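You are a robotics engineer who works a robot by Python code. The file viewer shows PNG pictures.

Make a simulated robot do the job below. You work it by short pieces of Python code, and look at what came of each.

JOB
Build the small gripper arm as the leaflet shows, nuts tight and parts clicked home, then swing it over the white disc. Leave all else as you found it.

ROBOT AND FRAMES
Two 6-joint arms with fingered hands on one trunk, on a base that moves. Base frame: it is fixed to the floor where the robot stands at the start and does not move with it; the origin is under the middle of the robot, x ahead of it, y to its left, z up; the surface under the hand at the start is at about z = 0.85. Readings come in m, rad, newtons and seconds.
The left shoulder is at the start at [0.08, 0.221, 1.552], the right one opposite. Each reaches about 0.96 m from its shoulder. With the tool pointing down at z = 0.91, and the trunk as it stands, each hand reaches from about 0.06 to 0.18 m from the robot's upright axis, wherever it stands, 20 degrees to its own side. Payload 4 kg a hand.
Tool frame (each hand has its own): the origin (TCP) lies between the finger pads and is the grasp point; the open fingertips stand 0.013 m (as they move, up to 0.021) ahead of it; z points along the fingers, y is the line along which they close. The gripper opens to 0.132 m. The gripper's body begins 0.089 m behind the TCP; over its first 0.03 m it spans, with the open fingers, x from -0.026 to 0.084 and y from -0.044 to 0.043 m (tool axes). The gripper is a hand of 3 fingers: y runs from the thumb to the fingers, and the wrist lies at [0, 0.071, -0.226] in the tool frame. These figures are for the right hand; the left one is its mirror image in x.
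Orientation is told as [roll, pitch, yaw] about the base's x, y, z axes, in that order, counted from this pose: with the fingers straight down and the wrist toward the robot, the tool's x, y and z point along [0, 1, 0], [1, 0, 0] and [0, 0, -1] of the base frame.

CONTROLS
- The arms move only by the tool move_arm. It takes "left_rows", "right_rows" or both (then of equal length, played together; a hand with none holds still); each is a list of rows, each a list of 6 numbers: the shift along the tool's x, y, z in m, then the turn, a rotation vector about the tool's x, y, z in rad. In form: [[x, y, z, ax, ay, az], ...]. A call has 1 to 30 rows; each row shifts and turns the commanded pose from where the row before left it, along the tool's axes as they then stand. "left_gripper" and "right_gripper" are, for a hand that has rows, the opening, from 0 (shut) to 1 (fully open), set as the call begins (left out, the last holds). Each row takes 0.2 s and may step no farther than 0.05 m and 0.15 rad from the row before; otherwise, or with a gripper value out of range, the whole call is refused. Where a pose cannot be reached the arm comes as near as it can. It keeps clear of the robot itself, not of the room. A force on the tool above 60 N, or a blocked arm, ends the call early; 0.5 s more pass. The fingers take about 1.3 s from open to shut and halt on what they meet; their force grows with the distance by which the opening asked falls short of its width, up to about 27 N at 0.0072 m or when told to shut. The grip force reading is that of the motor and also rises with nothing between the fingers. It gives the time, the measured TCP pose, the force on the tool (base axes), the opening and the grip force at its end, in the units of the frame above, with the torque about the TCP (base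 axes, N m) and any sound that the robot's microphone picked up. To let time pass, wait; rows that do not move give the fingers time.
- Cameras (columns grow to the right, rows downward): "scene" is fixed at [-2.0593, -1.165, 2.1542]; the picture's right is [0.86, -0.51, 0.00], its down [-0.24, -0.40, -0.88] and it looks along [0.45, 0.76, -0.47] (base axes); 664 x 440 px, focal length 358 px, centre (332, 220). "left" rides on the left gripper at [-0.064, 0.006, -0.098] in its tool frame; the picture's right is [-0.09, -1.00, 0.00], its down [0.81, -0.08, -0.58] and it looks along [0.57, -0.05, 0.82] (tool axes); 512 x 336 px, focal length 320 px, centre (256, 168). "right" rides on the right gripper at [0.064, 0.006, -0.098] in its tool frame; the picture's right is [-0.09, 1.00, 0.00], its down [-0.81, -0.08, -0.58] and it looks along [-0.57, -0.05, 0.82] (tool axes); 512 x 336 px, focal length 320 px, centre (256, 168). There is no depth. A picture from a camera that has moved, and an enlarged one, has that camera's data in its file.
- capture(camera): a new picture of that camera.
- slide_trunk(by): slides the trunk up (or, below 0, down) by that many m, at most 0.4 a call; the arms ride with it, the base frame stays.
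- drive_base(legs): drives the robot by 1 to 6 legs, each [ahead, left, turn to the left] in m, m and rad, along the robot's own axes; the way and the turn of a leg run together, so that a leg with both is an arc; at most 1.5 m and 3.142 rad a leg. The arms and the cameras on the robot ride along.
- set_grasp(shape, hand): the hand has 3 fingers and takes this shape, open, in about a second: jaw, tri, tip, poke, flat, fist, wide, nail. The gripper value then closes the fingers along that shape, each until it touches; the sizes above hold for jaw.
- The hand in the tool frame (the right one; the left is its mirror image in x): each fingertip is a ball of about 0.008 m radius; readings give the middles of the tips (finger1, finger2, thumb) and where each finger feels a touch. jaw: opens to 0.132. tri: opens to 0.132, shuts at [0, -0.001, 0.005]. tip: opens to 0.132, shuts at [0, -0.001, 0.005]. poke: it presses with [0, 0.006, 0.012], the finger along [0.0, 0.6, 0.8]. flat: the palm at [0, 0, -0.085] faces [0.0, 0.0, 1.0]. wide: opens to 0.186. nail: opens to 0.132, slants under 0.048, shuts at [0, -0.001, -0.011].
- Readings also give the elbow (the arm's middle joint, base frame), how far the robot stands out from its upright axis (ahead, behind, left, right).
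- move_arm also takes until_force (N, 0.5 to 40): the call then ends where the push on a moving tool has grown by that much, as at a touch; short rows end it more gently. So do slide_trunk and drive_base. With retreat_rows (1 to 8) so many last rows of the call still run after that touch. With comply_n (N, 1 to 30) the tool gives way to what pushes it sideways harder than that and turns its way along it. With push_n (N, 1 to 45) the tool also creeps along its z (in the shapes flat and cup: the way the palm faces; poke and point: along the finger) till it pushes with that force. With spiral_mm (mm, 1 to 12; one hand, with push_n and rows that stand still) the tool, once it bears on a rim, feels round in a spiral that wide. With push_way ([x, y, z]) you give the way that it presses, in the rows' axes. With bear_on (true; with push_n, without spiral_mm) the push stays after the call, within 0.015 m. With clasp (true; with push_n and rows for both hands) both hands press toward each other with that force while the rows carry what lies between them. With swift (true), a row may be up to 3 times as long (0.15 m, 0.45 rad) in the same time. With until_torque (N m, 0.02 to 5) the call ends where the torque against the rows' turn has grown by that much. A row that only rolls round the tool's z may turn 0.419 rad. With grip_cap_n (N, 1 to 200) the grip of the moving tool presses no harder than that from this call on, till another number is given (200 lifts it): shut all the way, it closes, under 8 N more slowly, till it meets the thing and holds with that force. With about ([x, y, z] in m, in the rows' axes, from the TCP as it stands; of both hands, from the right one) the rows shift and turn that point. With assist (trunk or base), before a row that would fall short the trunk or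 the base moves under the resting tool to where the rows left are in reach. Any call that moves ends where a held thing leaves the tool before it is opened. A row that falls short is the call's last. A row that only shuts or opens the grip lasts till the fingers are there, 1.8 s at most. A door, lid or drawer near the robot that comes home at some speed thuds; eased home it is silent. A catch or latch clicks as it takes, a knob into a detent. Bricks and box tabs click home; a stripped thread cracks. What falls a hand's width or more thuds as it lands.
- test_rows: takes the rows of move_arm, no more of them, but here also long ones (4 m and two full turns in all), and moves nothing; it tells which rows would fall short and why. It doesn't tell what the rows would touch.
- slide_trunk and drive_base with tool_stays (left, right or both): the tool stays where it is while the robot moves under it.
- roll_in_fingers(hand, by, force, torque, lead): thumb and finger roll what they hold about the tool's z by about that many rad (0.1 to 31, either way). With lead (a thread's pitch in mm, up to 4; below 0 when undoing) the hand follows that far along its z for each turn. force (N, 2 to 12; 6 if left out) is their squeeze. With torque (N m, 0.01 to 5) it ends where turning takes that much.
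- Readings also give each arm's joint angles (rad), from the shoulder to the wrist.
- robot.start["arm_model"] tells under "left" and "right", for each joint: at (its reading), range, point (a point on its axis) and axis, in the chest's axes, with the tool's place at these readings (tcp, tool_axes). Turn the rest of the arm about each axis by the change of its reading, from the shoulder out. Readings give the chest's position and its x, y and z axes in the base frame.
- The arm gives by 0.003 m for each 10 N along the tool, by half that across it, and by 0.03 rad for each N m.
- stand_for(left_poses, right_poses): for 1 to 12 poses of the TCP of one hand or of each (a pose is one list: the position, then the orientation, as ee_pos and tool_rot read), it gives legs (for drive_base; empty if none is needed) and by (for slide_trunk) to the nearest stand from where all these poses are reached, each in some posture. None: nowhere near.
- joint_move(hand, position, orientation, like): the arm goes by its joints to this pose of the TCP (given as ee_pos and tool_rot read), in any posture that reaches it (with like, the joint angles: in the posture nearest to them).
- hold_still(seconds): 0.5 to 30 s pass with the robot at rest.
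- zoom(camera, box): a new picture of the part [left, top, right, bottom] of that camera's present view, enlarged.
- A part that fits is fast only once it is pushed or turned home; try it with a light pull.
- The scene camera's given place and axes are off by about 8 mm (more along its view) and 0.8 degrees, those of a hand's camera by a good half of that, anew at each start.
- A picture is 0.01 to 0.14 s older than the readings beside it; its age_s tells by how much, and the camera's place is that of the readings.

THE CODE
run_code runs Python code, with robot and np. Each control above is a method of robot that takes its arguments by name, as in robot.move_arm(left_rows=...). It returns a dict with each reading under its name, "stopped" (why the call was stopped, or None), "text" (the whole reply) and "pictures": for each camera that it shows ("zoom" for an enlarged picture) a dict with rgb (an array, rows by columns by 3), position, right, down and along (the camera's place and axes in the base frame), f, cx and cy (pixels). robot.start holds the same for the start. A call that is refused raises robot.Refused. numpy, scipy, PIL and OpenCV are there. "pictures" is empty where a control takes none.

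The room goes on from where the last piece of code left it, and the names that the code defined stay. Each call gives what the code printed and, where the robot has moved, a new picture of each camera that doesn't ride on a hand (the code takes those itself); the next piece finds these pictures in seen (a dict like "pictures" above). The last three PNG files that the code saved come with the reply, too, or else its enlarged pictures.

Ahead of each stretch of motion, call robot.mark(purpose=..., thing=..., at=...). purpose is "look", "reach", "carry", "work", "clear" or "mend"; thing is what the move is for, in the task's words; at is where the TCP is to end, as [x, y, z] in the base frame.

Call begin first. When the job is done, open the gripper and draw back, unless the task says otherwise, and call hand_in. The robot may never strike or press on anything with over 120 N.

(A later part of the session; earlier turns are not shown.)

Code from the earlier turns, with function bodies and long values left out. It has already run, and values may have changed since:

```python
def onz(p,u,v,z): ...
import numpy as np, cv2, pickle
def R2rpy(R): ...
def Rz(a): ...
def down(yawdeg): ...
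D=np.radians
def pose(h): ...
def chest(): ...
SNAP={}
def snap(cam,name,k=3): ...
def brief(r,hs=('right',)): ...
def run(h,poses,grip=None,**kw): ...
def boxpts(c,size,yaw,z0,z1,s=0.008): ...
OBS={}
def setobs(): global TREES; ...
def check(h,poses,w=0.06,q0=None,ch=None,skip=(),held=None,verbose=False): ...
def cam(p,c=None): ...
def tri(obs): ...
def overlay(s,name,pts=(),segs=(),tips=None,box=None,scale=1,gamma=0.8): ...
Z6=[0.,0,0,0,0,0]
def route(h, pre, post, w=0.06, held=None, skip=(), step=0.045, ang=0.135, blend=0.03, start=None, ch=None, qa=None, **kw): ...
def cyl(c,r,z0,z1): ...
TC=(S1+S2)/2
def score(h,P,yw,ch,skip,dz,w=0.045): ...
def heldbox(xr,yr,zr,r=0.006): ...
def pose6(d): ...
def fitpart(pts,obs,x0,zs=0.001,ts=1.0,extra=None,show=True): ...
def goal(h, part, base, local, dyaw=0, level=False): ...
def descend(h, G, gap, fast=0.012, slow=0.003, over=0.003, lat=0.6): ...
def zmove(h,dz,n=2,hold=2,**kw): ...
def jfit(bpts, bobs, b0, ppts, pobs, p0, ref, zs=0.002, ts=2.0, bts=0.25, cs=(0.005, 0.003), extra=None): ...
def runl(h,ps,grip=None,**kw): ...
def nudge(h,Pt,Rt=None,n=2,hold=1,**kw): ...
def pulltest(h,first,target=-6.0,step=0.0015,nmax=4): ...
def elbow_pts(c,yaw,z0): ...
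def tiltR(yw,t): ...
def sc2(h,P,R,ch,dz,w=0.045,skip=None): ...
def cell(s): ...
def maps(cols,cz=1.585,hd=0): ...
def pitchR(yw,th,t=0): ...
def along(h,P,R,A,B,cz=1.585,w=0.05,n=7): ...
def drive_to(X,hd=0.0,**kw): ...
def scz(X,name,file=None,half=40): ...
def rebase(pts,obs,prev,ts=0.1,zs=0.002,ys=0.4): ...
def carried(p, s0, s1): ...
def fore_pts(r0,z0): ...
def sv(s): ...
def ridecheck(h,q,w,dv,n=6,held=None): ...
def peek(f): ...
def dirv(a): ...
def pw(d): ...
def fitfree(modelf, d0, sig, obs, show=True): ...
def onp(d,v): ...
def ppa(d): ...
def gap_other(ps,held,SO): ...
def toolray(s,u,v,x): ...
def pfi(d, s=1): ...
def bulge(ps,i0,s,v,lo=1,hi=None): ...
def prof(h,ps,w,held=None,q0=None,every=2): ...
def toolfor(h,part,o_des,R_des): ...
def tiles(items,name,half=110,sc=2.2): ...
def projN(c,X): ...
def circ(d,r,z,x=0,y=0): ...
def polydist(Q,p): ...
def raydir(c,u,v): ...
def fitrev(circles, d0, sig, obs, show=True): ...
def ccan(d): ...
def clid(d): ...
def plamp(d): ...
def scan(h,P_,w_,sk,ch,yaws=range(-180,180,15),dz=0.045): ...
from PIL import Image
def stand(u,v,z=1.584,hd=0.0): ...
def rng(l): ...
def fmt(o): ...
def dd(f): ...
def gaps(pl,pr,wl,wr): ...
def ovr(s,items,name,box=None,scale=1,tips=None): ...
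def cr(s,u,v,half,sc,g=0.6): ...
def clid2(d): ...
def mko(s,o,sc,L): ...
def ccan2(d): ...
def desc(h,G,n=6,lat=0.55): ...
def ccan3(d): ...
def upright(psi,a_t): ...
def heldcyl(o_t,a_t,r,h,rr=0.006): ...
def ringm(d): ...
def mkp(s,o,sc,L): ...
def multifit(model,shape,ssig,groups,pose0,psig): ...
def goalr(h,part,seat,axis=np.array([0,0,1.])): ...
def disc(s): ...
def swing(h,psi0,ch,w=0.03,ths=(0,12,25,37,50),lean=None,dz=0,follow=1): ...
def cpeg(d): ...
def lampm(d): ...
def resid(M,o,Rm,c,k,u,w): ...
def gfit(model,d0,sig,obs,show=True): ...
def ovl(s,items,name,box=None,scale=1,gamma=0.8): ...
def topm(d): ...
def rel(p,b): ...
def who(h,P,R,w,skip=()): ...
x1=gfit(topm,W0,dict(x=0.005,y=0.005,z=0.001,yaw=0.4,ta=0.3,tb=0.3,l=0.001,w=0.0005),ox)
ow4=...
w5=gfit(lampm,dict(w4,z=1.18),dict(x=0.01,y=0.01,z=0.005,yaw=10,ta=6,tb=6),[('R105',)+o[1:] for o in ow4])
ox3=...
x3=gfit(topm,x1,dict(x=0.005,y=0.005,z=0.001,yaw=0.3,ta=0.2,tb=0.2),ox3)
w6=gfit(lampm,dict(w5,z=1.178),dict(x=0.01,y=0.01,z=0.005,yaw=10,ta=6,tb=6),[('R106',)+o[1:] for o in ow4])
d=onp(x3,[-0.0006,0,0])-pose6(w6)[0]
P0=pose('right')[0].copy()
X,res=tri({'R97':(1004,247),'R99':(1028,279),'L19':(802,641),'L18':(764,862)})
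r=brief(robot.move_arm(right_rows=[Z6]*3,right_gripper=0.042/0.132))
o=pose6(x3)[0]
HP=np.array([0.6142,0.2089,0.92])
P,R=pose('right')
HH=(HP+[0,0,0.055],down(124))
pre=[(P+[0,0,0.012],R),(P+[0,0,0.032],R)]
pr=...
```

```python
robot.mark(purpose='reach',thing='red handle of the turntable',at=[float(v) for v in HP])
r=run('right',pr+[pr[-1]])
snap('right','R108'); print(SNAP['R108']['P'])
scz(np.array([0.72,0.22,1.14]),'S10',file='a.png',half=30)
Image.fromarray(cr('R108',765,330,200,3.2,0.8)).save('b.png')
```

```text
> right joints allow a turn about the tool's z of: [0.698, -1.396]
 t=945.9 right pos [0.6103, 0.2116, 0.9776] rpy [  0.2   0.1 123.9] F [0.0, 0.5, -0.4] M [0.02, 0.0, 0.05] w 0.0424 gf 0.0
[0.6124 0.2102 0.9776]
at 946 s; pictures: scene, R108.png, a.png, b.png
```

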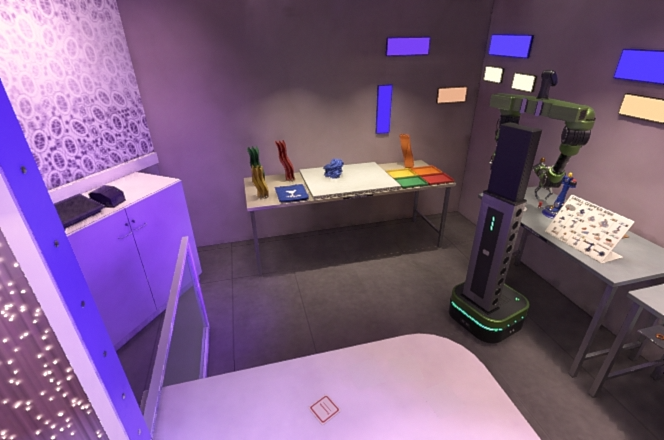

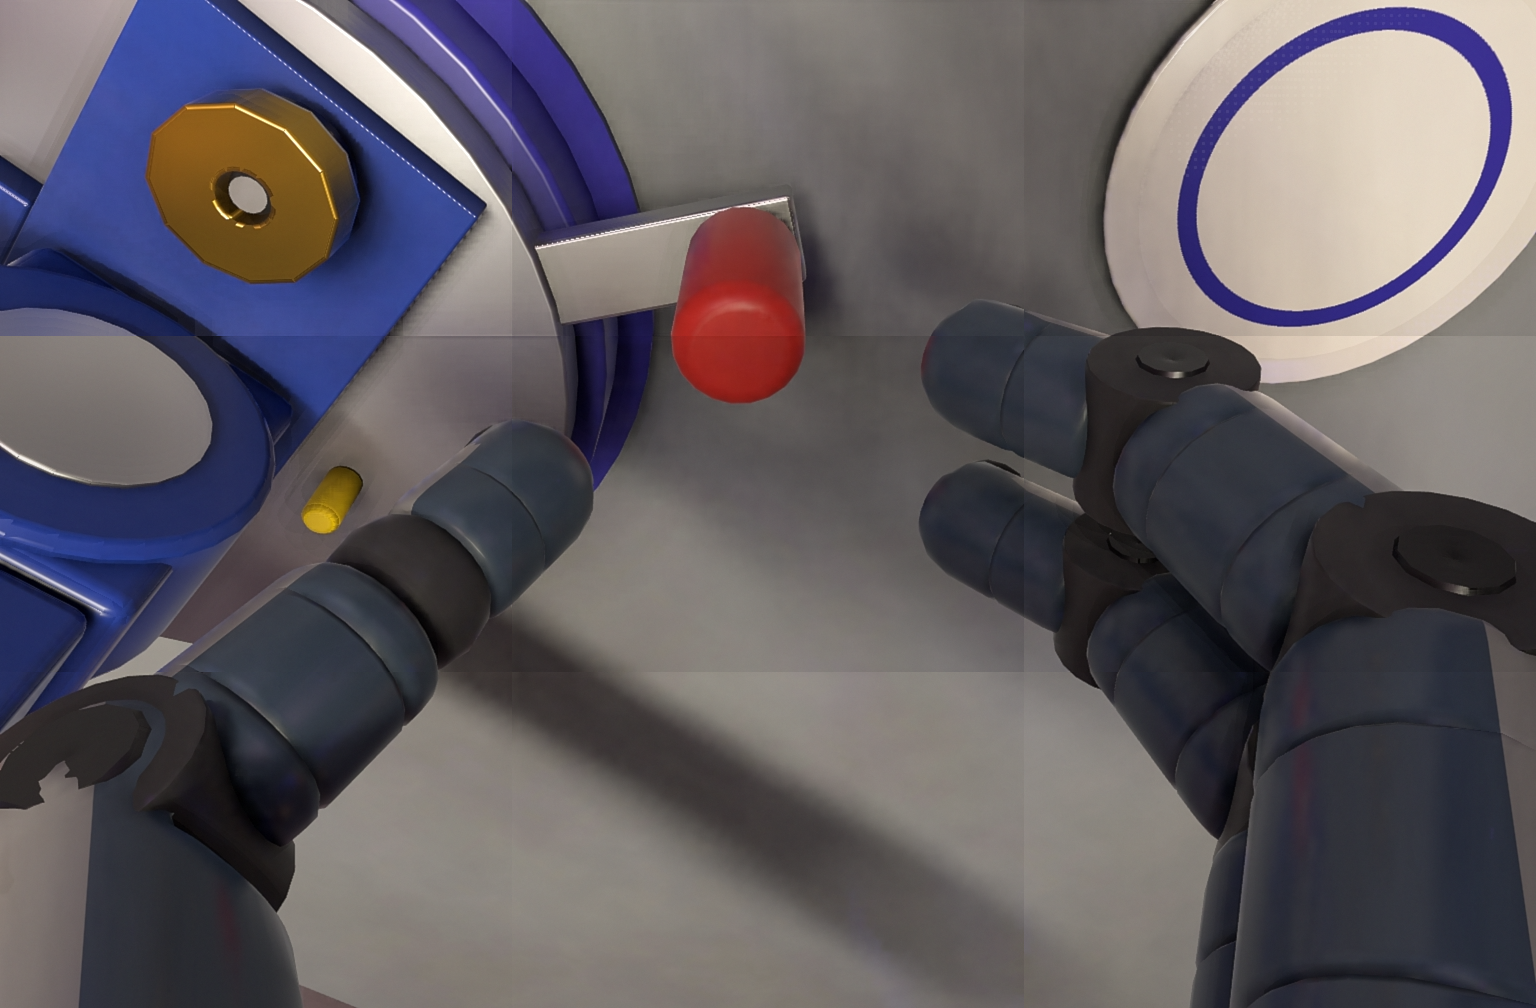

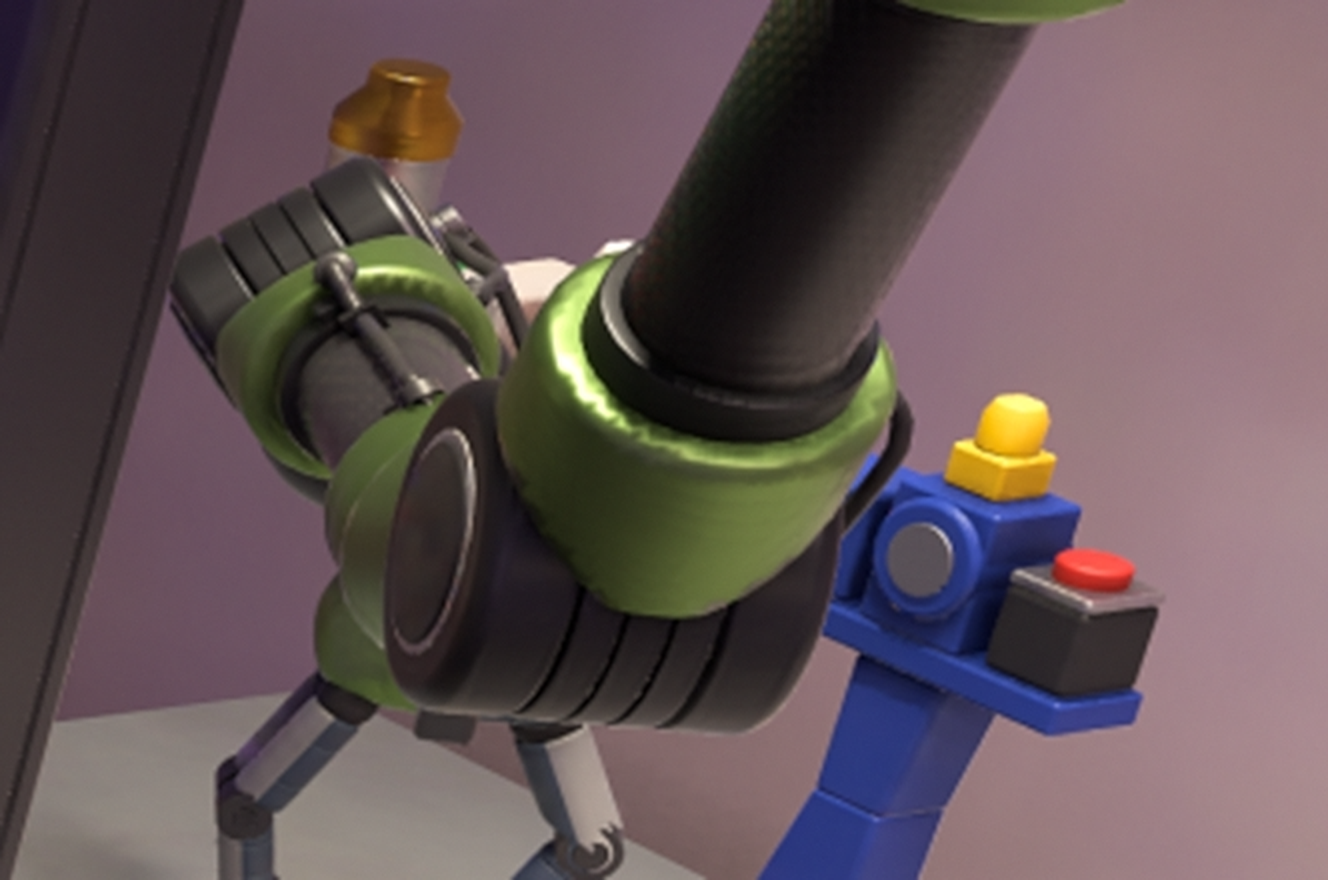

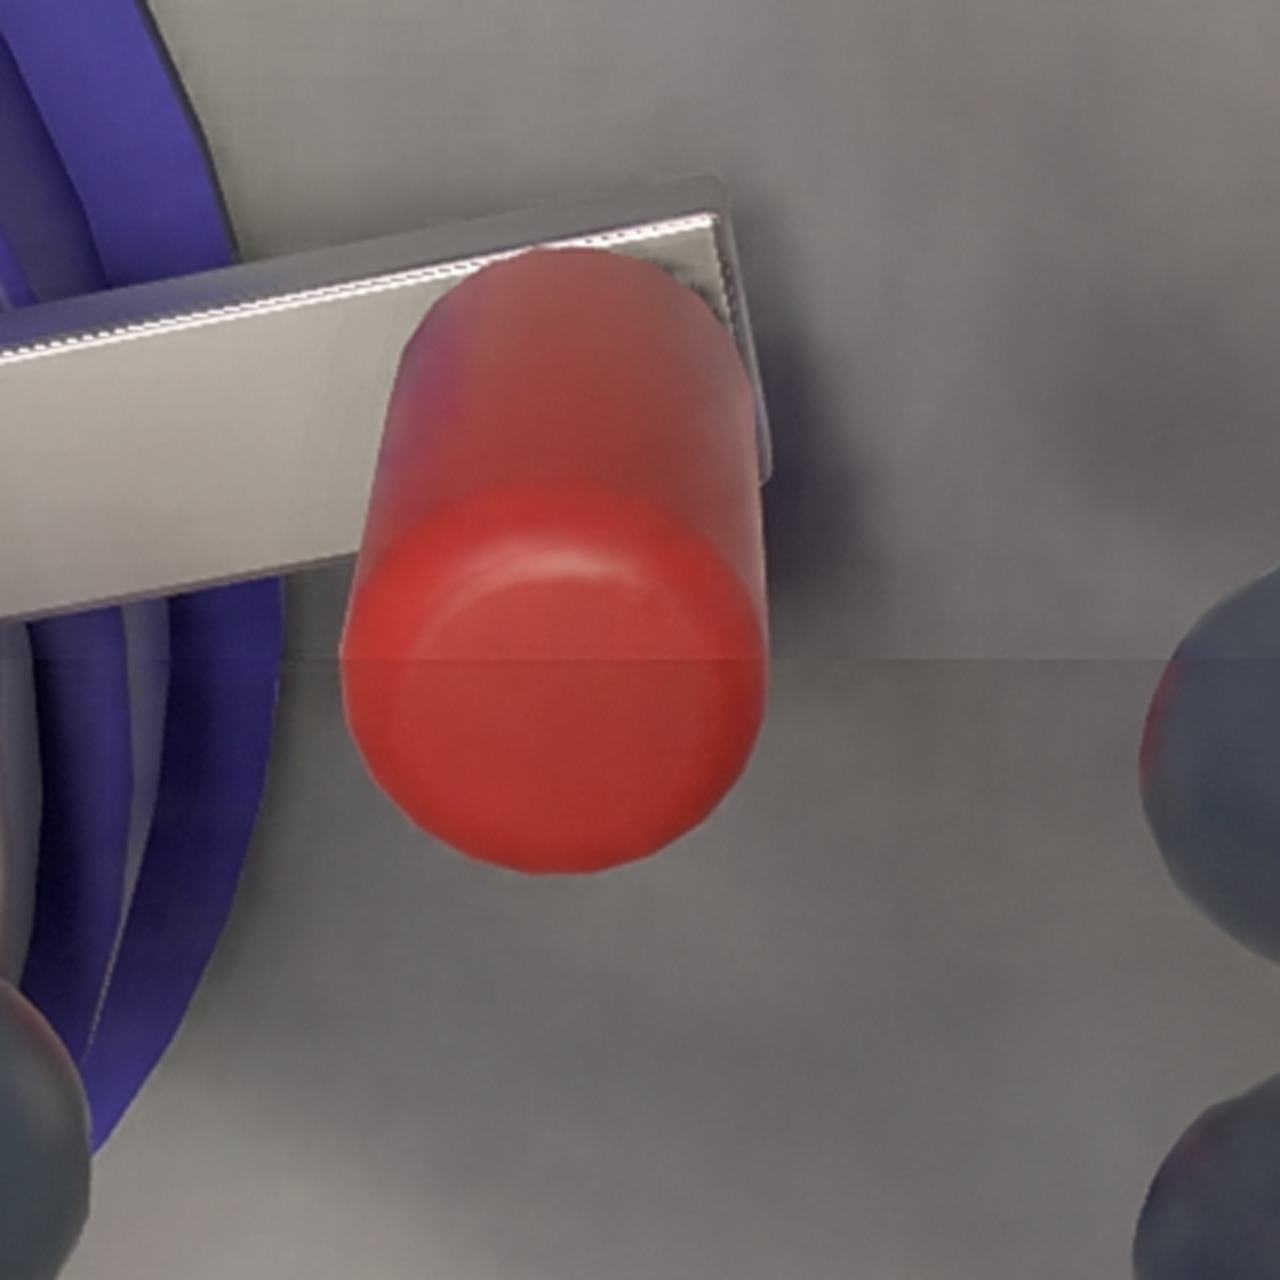

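```python
def chand(d): return {'b':(d['r1'],-d['h']),'t':(d['r2'],0)}
oh=mko('R108',(565,130),3.2,{'b':[(565,247),(440,300),(690,288)],'t':[(402,690),(715,695),(560,562)],'side:b':[(385,430),(350,610),(760,470),(767,630)]})
hd=fitrev(chand,dict(x=0.6142,y=0.2089,z=0.934,yaw=0,ta=0,tb=0,r1=0.01,r2=0.007,h=0.045),dict(x=0.005,y=0.005,z=0.002,r1=0.001,r2=0.002,h=0.005),oh)
for s in ('R108','R100'):
    o=np.r_[TC[:2],0]
    overlay(s,s+'o.png',segs=[[o+[r_*np.cos(t),r_*np.sin(t),z_] for t in np.linspace(0,2*np.pi,120)] for r_,z_ in ((0.104,0.853),(0.083,0.885))],scale=0.8)
print(np.hypot(hd['x']-TC[0],hd['y']-TC[1]),np.degrees(np.arctan2(hd['y']-TC[1],hd['x']-TC[0])))
```

```text
{'x': '0.6166(0.0009)', 'y': '0.2087(0.0004)', 'z': '0.9343(0.0019)', 'r1': '0.0110(0.0002)', 'r2': '0.0079(0.0002)', 'h': '0.0380(0.0010)'}
  res [-0.2  0.4 -0.1 -0.7  0.9 -0.1  0.6  0.3  0.1 -0.7]
0.12255755692851725 128.9731151478426
at 946 s; pictures: R108o.png, R100o.png
```

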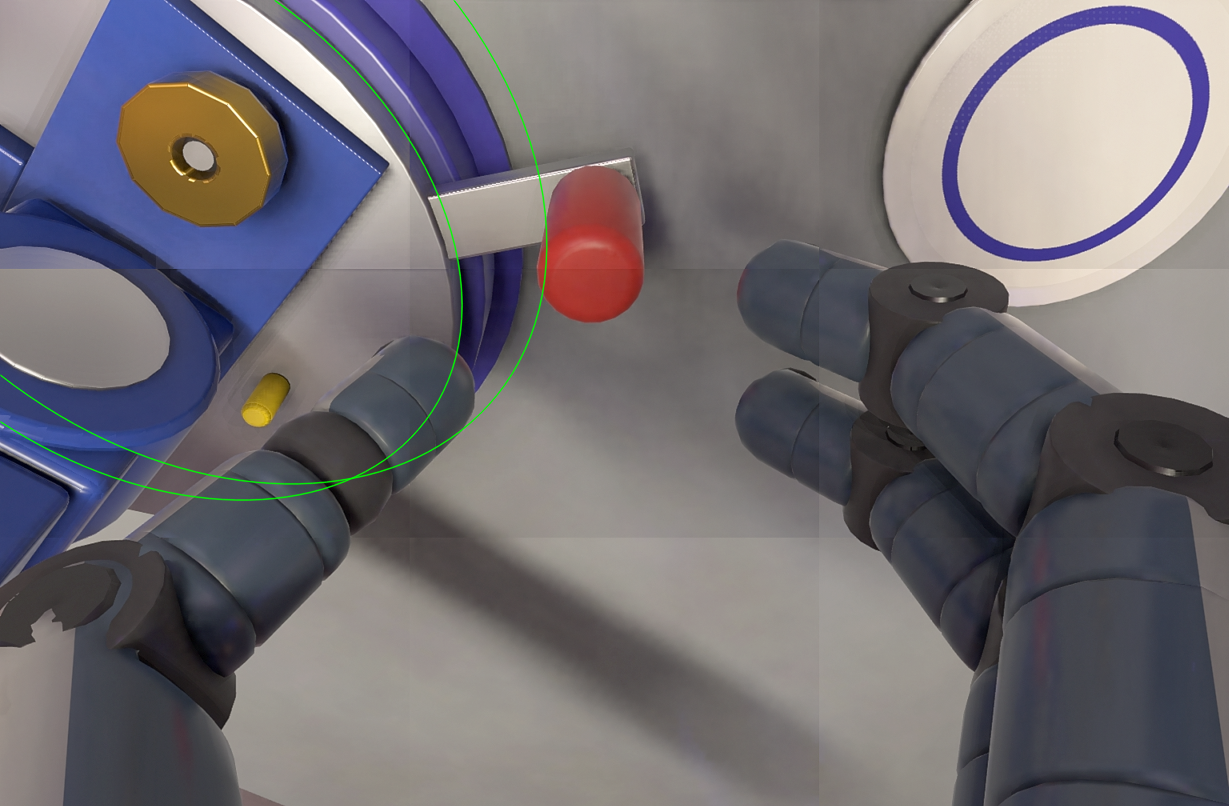

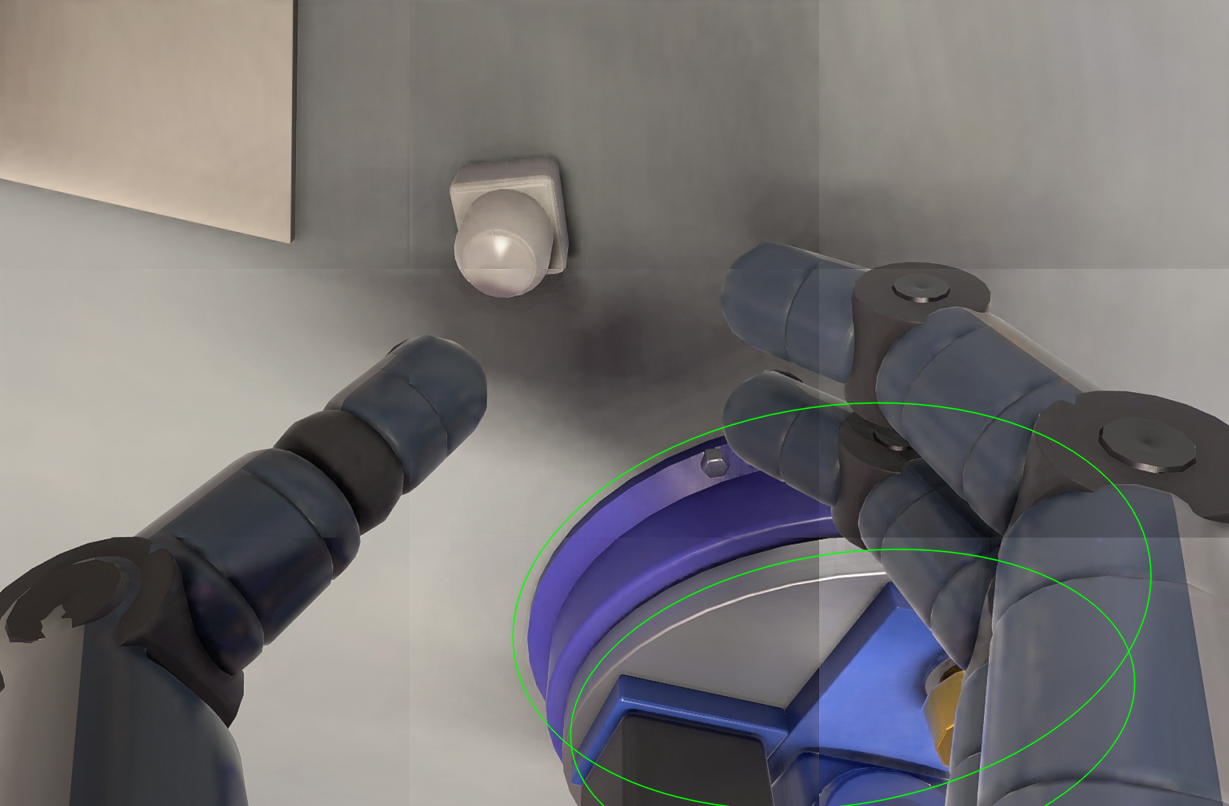

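```python
def ctt(d): return {'b':(d['r1'],0),'t':(d['r2'],d['h'])}
ot=mko('R108',(0,0),1,{'b':[(527,0),(630,167),(637,205),(653,335),(640,405),(598,485)],'t':[(352,22),(500,200),(540,268),(562,340),(565,400)]})+mko('R100',(0,0),1,{'b':[(905,545),(800,590),(720,655),(675,727),(660,795)],'t':[(1105,716),(950,738),(830,782),(765,830)]})+mko('R94',(0,0),1,{'b':[(0,8),(100,95),(200,205),(270,320),(300,430),(304,540)],'t':[(0,372),(60,465),(105,560),(128,660)]})
tt=fitrev(ctt,dict(x=TC[0],y=TC[1],z=0.85,yaw=0,ta=0,tb=0,r1=0.098,r2=0.08,h=0.04),dict(x=0.01,y=0.01,z=0.001,r1=0.01,r2=0.01,h=0.01),ot)
nuts={}
for nm,ob_ in (('A',{'R97':(892,65),'R99':(909,84),'R108':(247,195),'L17':(869,904)}),('B',{'R97':(578,103),'R99':(572,124),'L17':(1096,876),'L20':(1065,402)})):
    nuts[nm],res=tri(ob_); print(nm,nuts[nm],res)
print((nuts['A']+nuts['B'])/2,TC)
```

```text
{'x': '0.6953(0.0004)', 'y': '0.1120(0.0002)', 'z': '0.8489(0.0006)', 'r1': '0.0985(0.0002)', 'r2': '0.0841(0.0003)', 'h': '0.0435(0.0005)'}
  res [ -0.4   1.4  -3.7  -1.1   0.5   2.5   6.6  -4.3   0.5   0.4  -3.2   1.5   2.5   0.2  -3.   -1.6   1.7   2.7   5.4   2.3  -8.7  -5.3   0.8   3.9  -0.1   6.9
  -5.4 -10.8  -9.4   4.4]
A [0.6358 0.1285 0.9194] [5.1 0.8 4.6 4. ]
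B [0.7516 0.0964 0.9187] [4.6 1.2 4.2 4. ]
[0.6937 0.1124 0.9191] [0.6936 0.1134 0.918 ]
at 946 s; pictures: none, as the robot has not moved
```

```python
import inspect
print(pose('right'))
s=snap('right','R109')
print(type(s))
scz((0.66,0.22,0.93),'S11',half=45)
```

```text
(array([0.6103, 0.2116, 0.9776]), array([[-0.8303, -0.5574, -0.0019],
       [-0.5574,  0.8303, -0.0025],
       [ 0.003 , -0.001 , -1.    ]]))
<class 'dict'>
at 946 s; pictures: R109.png, S11.png
```

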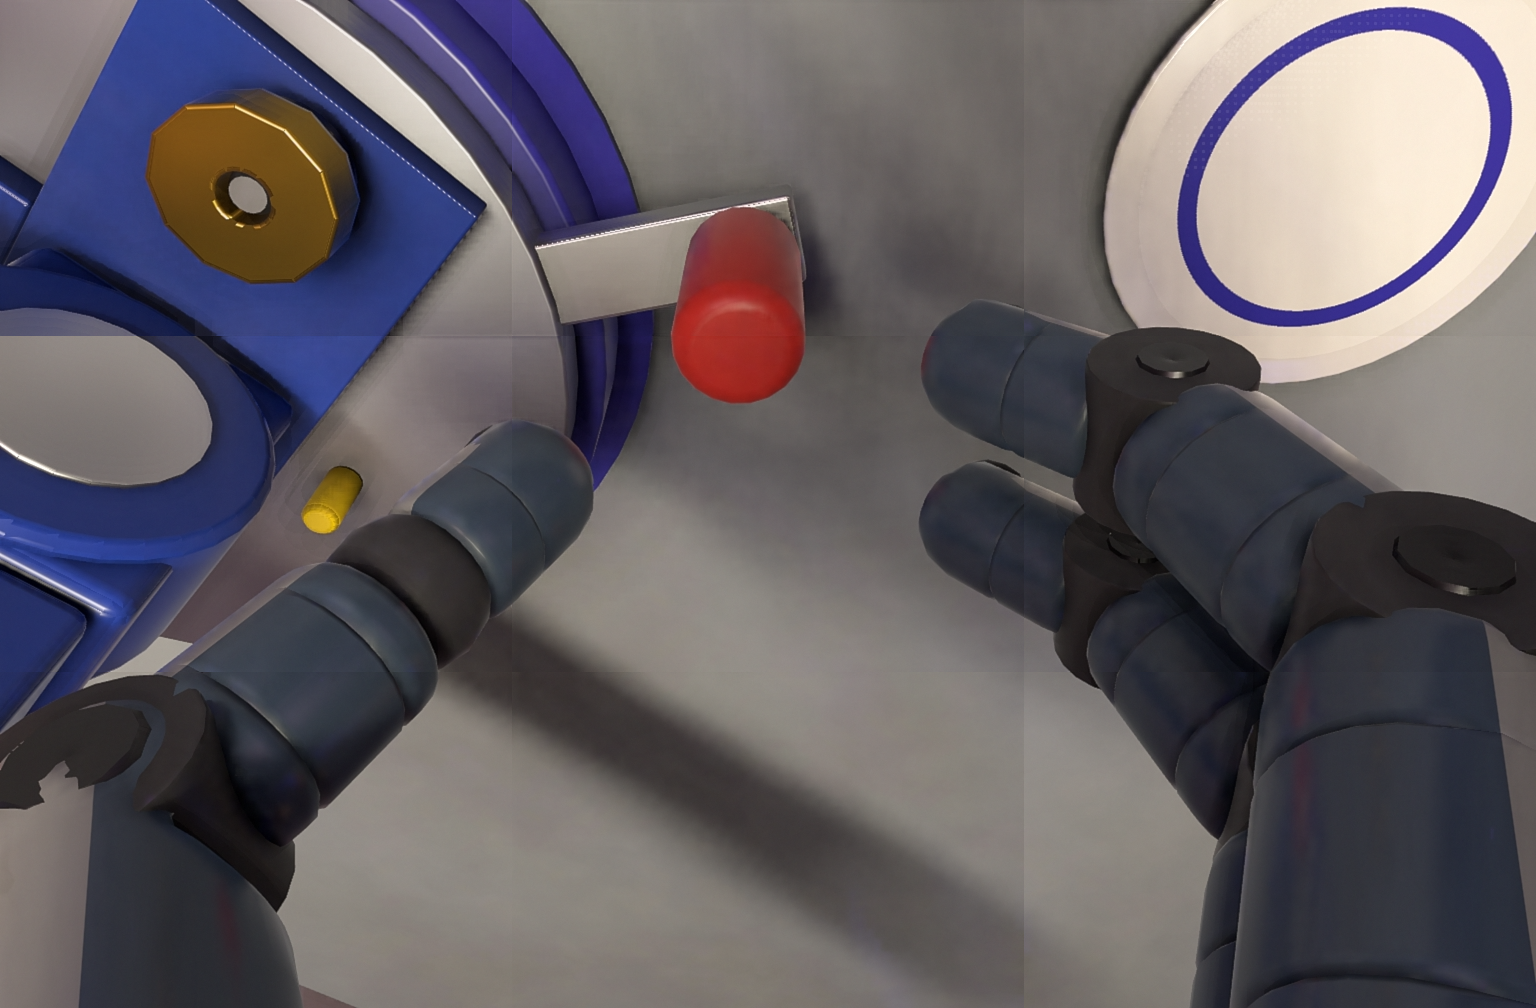

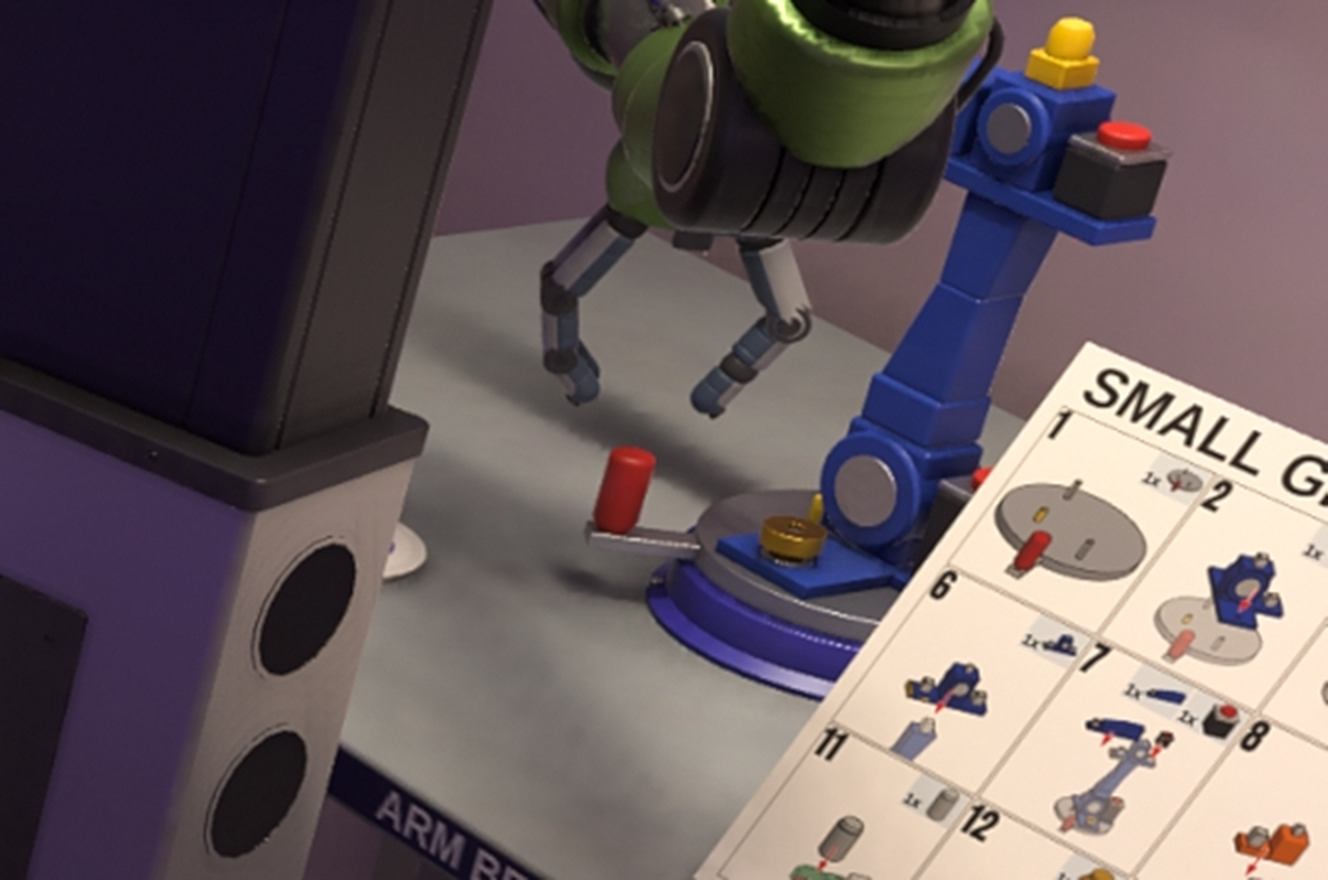

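```python
Pg=np.array([0.6161-0.002,0.2087+0.0014,0.921])
robot.mark(purpose='reach',thing='red handle',at=[float(x) for x in Pg])
ps=desc('right',(Pg,down(124)),n=6)
r=run('right',ps,until_force=6)
s=snap('right','R110'); print(s['P'] if 'P' in s else SNAP['R110']['P'])
```

```text
> right joints allow a turn about the tool's z of: [4.538, -1.396]
 t=948.6 right pos [0.6157, 0.2091, 0.921] rpy [  0.2   0.1 123.9] F [0.3, 0.5, -0.4] M [-0.03, 0.04, -0.04] w 0.0424 gf 0.2
[0.6171 0.2093 0.9202]
at 949 s; pictures: scene, R110.png
```

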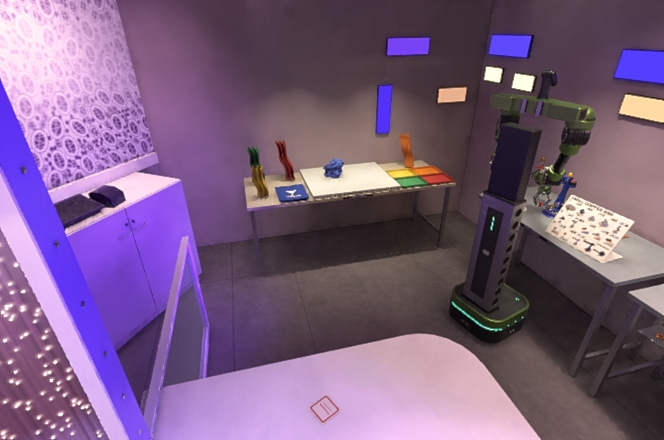

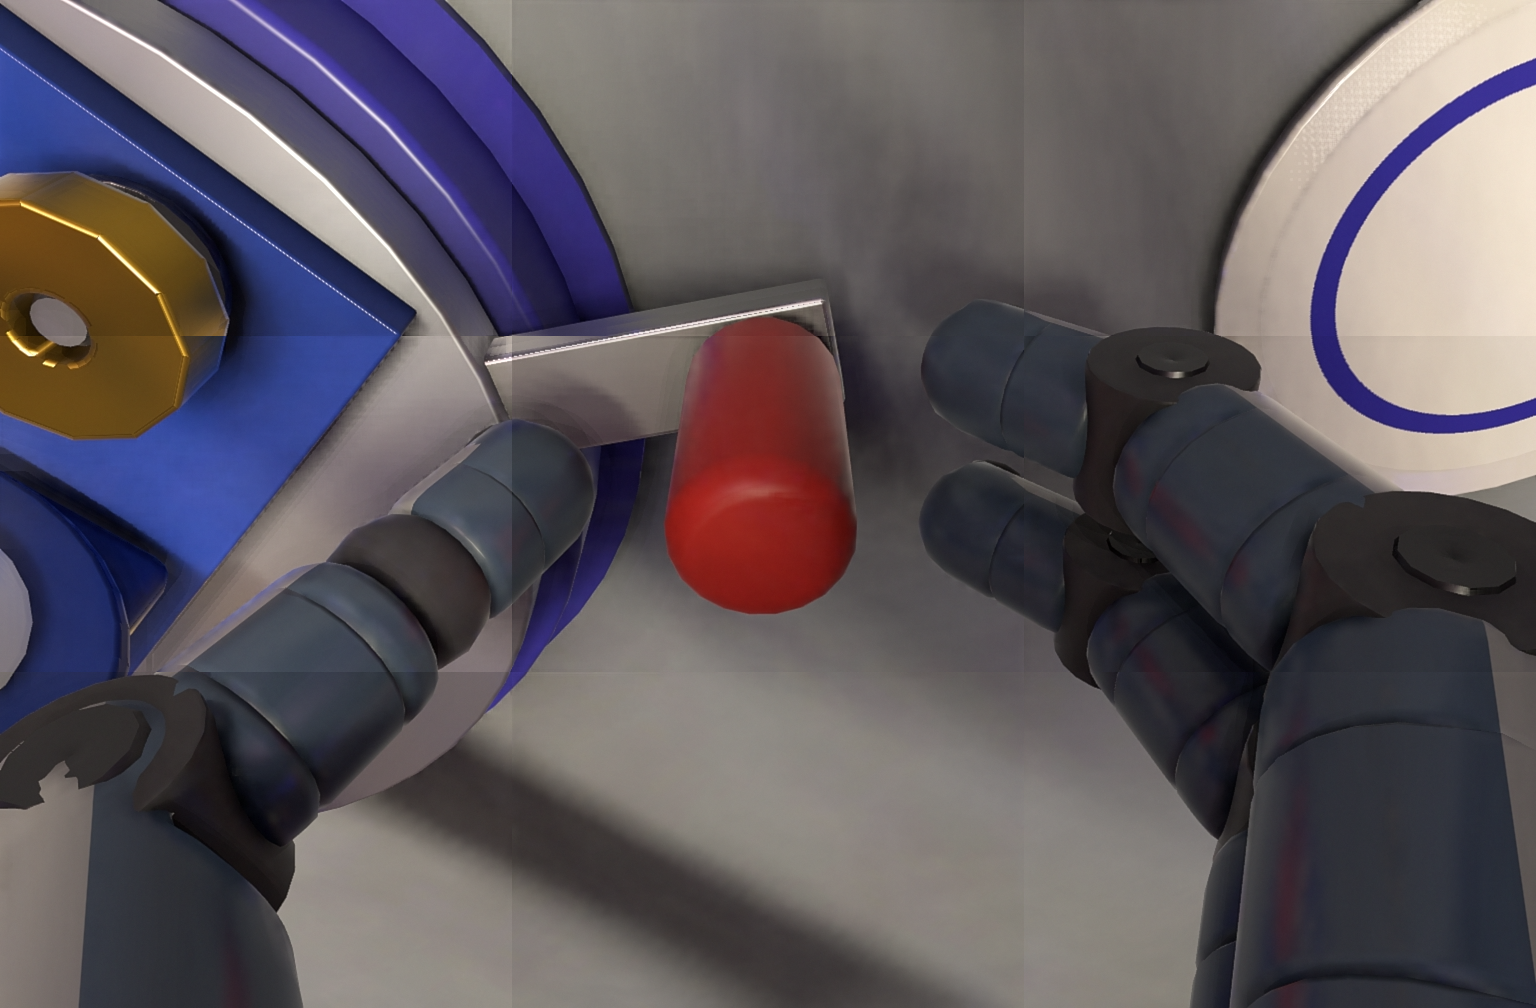

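```python
r=robot.move_arm(right_rows=[Z6],right_gripper=0.0,grip_cap_n=18)
brief(r,('right',))
print(r['text'][:1500])
s=snap('right','R111'); print(SNAP['R111']['P'])
```

```text
> right joints allow a turn about the tool's z of: [4.538, -1.396]
 t=950.9 right pos [0.6169, 0.2081, 0.9218] rpy [  0.2   0.1 123.9] F [1.6, -0.9, 0.4] M [-0.01, 0.02, -0.01] w 0.0154 gf 12.9
    {'right_mean force': [0.24, -0.07, 0.17], 'right_touch': [[0.0087, 0.0102, 0.0052], [-0.0071, 0.009, 0.0047], [0.0011, -0.0093, 0.0031]]}
clock: 950.9
left_ee_pos: [0.6216, 0.5983, 1.1674]
left_tool_rot: [0.003, 0.002, 2.648]
left_ft_force: [0.9, -0.5, 0.3]
left_mean force: [0.08, 0.05, -0.12]
left_moment: [0.02, 0.03, 0.0]
left_width: 0.0994
left_finger_force: 0.0
left_shape: jaw
left_fingertips: [[-0.0118, 0.0569, 0.0057], [0.0115, 0.0572, 0.0062], [0.0003, -0.0592, 0.0034]]
left_joint angles: [0.672, 0.262, 0.0, 1.915, 0.654, -1.798, 2.257]
left_elbow: [0.3182, 0.4433, 1.2358]
right_ee_pos: [0.6169, 0.2081, 0.9218]
right_tool_rot: [0.003, 0.001, 2.162]
right_ft_force: [1.6, -0.9, 0.4]
right_mean force: [0.24, -0.07, 0.17]
right_moment: [-0.01, 0.02, -0.01]
right_width: 0.0154
right_finger_force: 12.9
right_shape: tip
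right_fingertips: [[0.0115, 0.0152, 0.0052], [-0.012, 0.0127, 0.0053], [0.0004, -0.0166, 0.0031]]
right_touch: [[0.0087, 0.0102, 0.0052], [-0.0071, 0.009, 0.0047], [0.0011, -0.0093, 0.0031]]
right_joint angles: [-0.768, 0.377, 0.0, 1.004, -0.686, -1.536, -1.318]
right_elbow: [0.3376, 0.038, 1.2499]
right joints allow a turn about the tool's z of: [4.538, -1.396]
trunk travel left (down, up): [-0.837, 0.003]
robot x, y, heading: [0.1292, 0.1409, -0.0]
stands out: [0.561, 0.29, 0.557, 0.32]
chest position: [0.1376, 0.1413, 1.5841]
chest axes: [[1.0, -0.003, -0.0025], [0.003, 1.0, -0.0015], [0.0025, 0.0015, 1.0]]
[0.6166 0.2093 0.9205]
at 951 s; pictures: scene, R111.png
```

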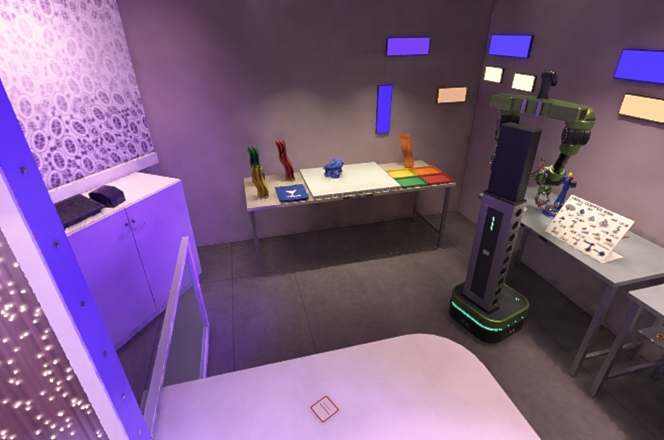

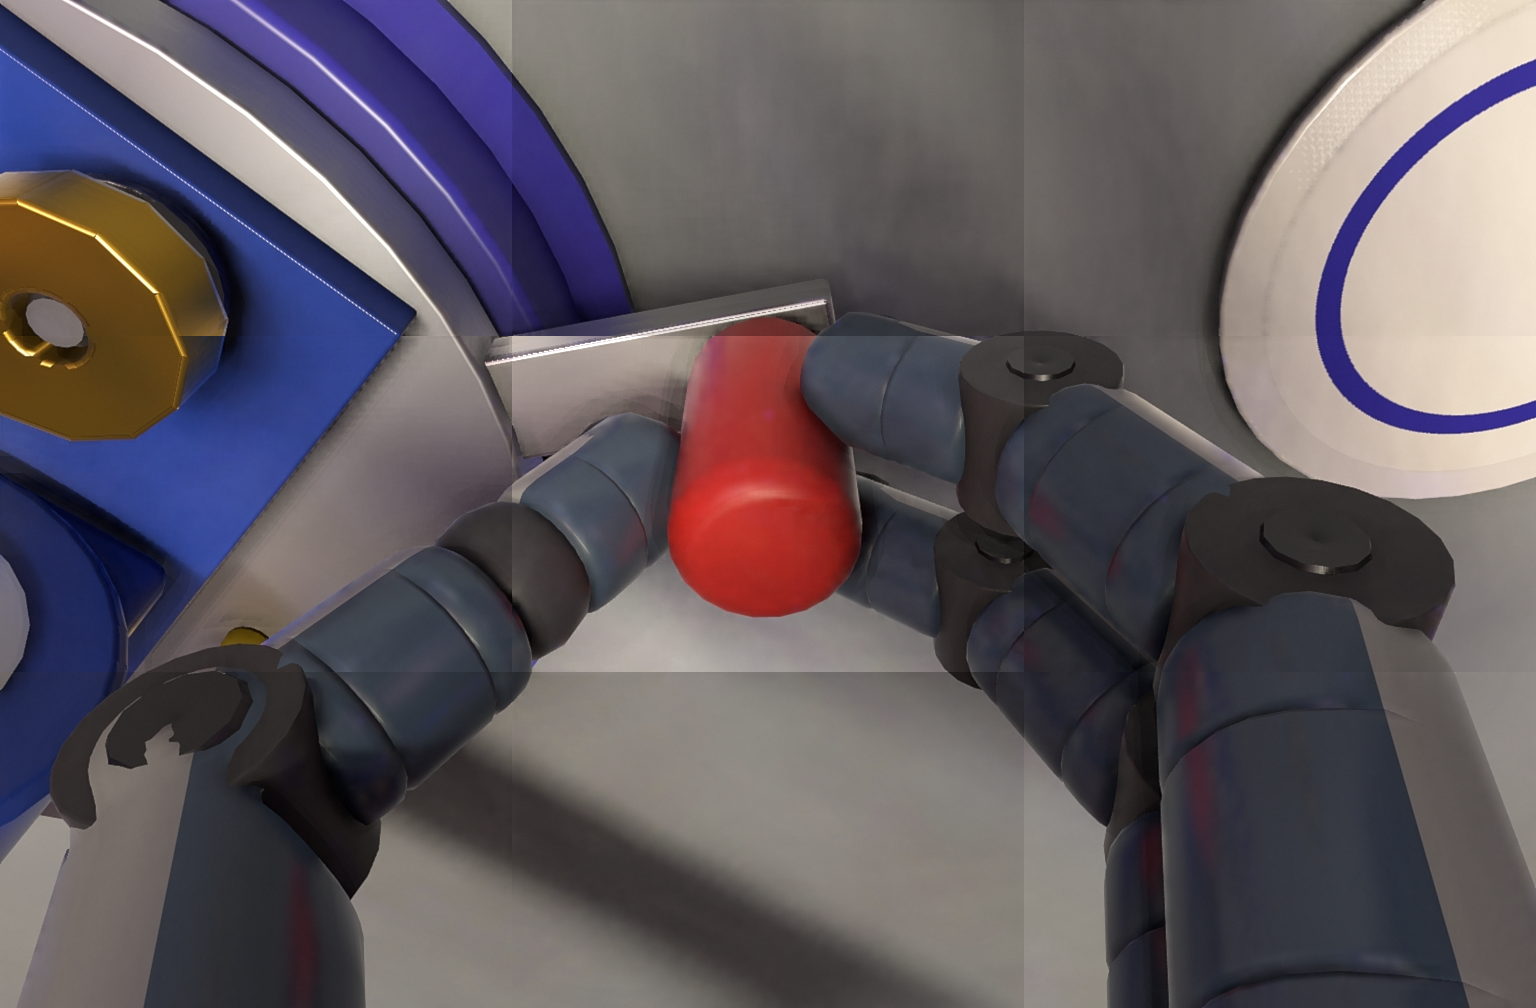

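```python
P,R=pose('right')
TCx=np.array([0.6942,0.1123,0.9205]); Pp=np.array([0.6166,0.2093,0.9205])
ab=R.T@(TCx-Pp); ax=R.T@np.array([0,0,1.0])
ang=D(49.3)
n=14
t=np.linspace(0,1,n+1); e=0.6*t*t*(3-2*t)+0.4*t
rows=[[0,0,0]+[float(x) for x in ax*ang*d] for d in np.diff(e)]+[Z6]*2
Pend=TCx+Rz(ang)@(Pp-TCx)
print(ab,ax,Pend)
tr=robot.test_rows(right_rows=rows,about=[float(x) for x in ab])
print(tr['text'][:600])
```

```text
[-0.0104 -0.1238  0.0001] [ 0.003 -0.001 -1.   ] [0.5701 0.1167 0.9205]
every row is in reach
right fingertips at the last pose, as now bent (base frame): [[0.552, 0.106, 0.916], [0.558, 0.129, 0.916], [0.585, 0.114, 0.918]]
at 951 s; pictures: scene
```

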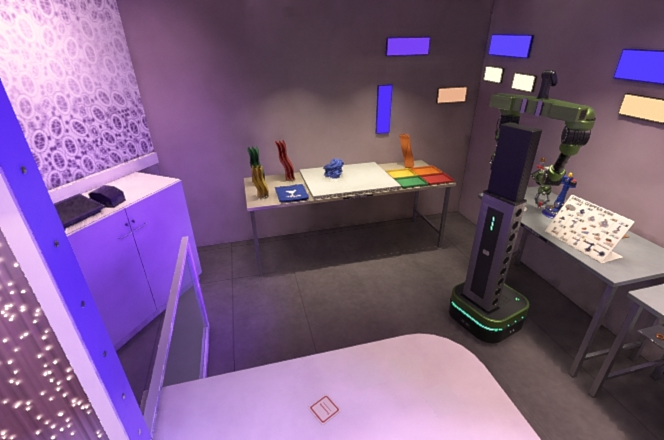

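```python
robot.mark(purpose='work',thing='red handle: swing the arm over the white disc',at=[float(x) for x in Pend])
r=robot.move_arm(right_rows=rows,about=[float(x) for x in ab],until_force=18)
brief(r,('right',)); print(r['stopped'])
s=snap('right','R112'); print(SNAP['R112']['P'])
scz((0.60,0.25,1.02),'S12',half=55)
```

```text
> right joints allow a turn about the tool's z of: [1.745, -0.524]
  > heard: click
 t=955.8 right pos [0.5693, 0.1171, 0.9221] rpy [  0.    0.  172.9] F [2.3, 0.3, 0.5] M [0.0, 0.01, -0.01] w 0.0143 gf 17.7
    {'right_mean force': [3.0, 0.35, -0.17], 'right_touch': [[0.0083, 0.0094, 0.005], [-0.0066, 0.0086, 0.0036], [0.0014, -0.0098, 0.0033]]}
None
[0.5719 0.1161 0.9205]
at 956 s; pictures: scene, R112.png, S12.png
```

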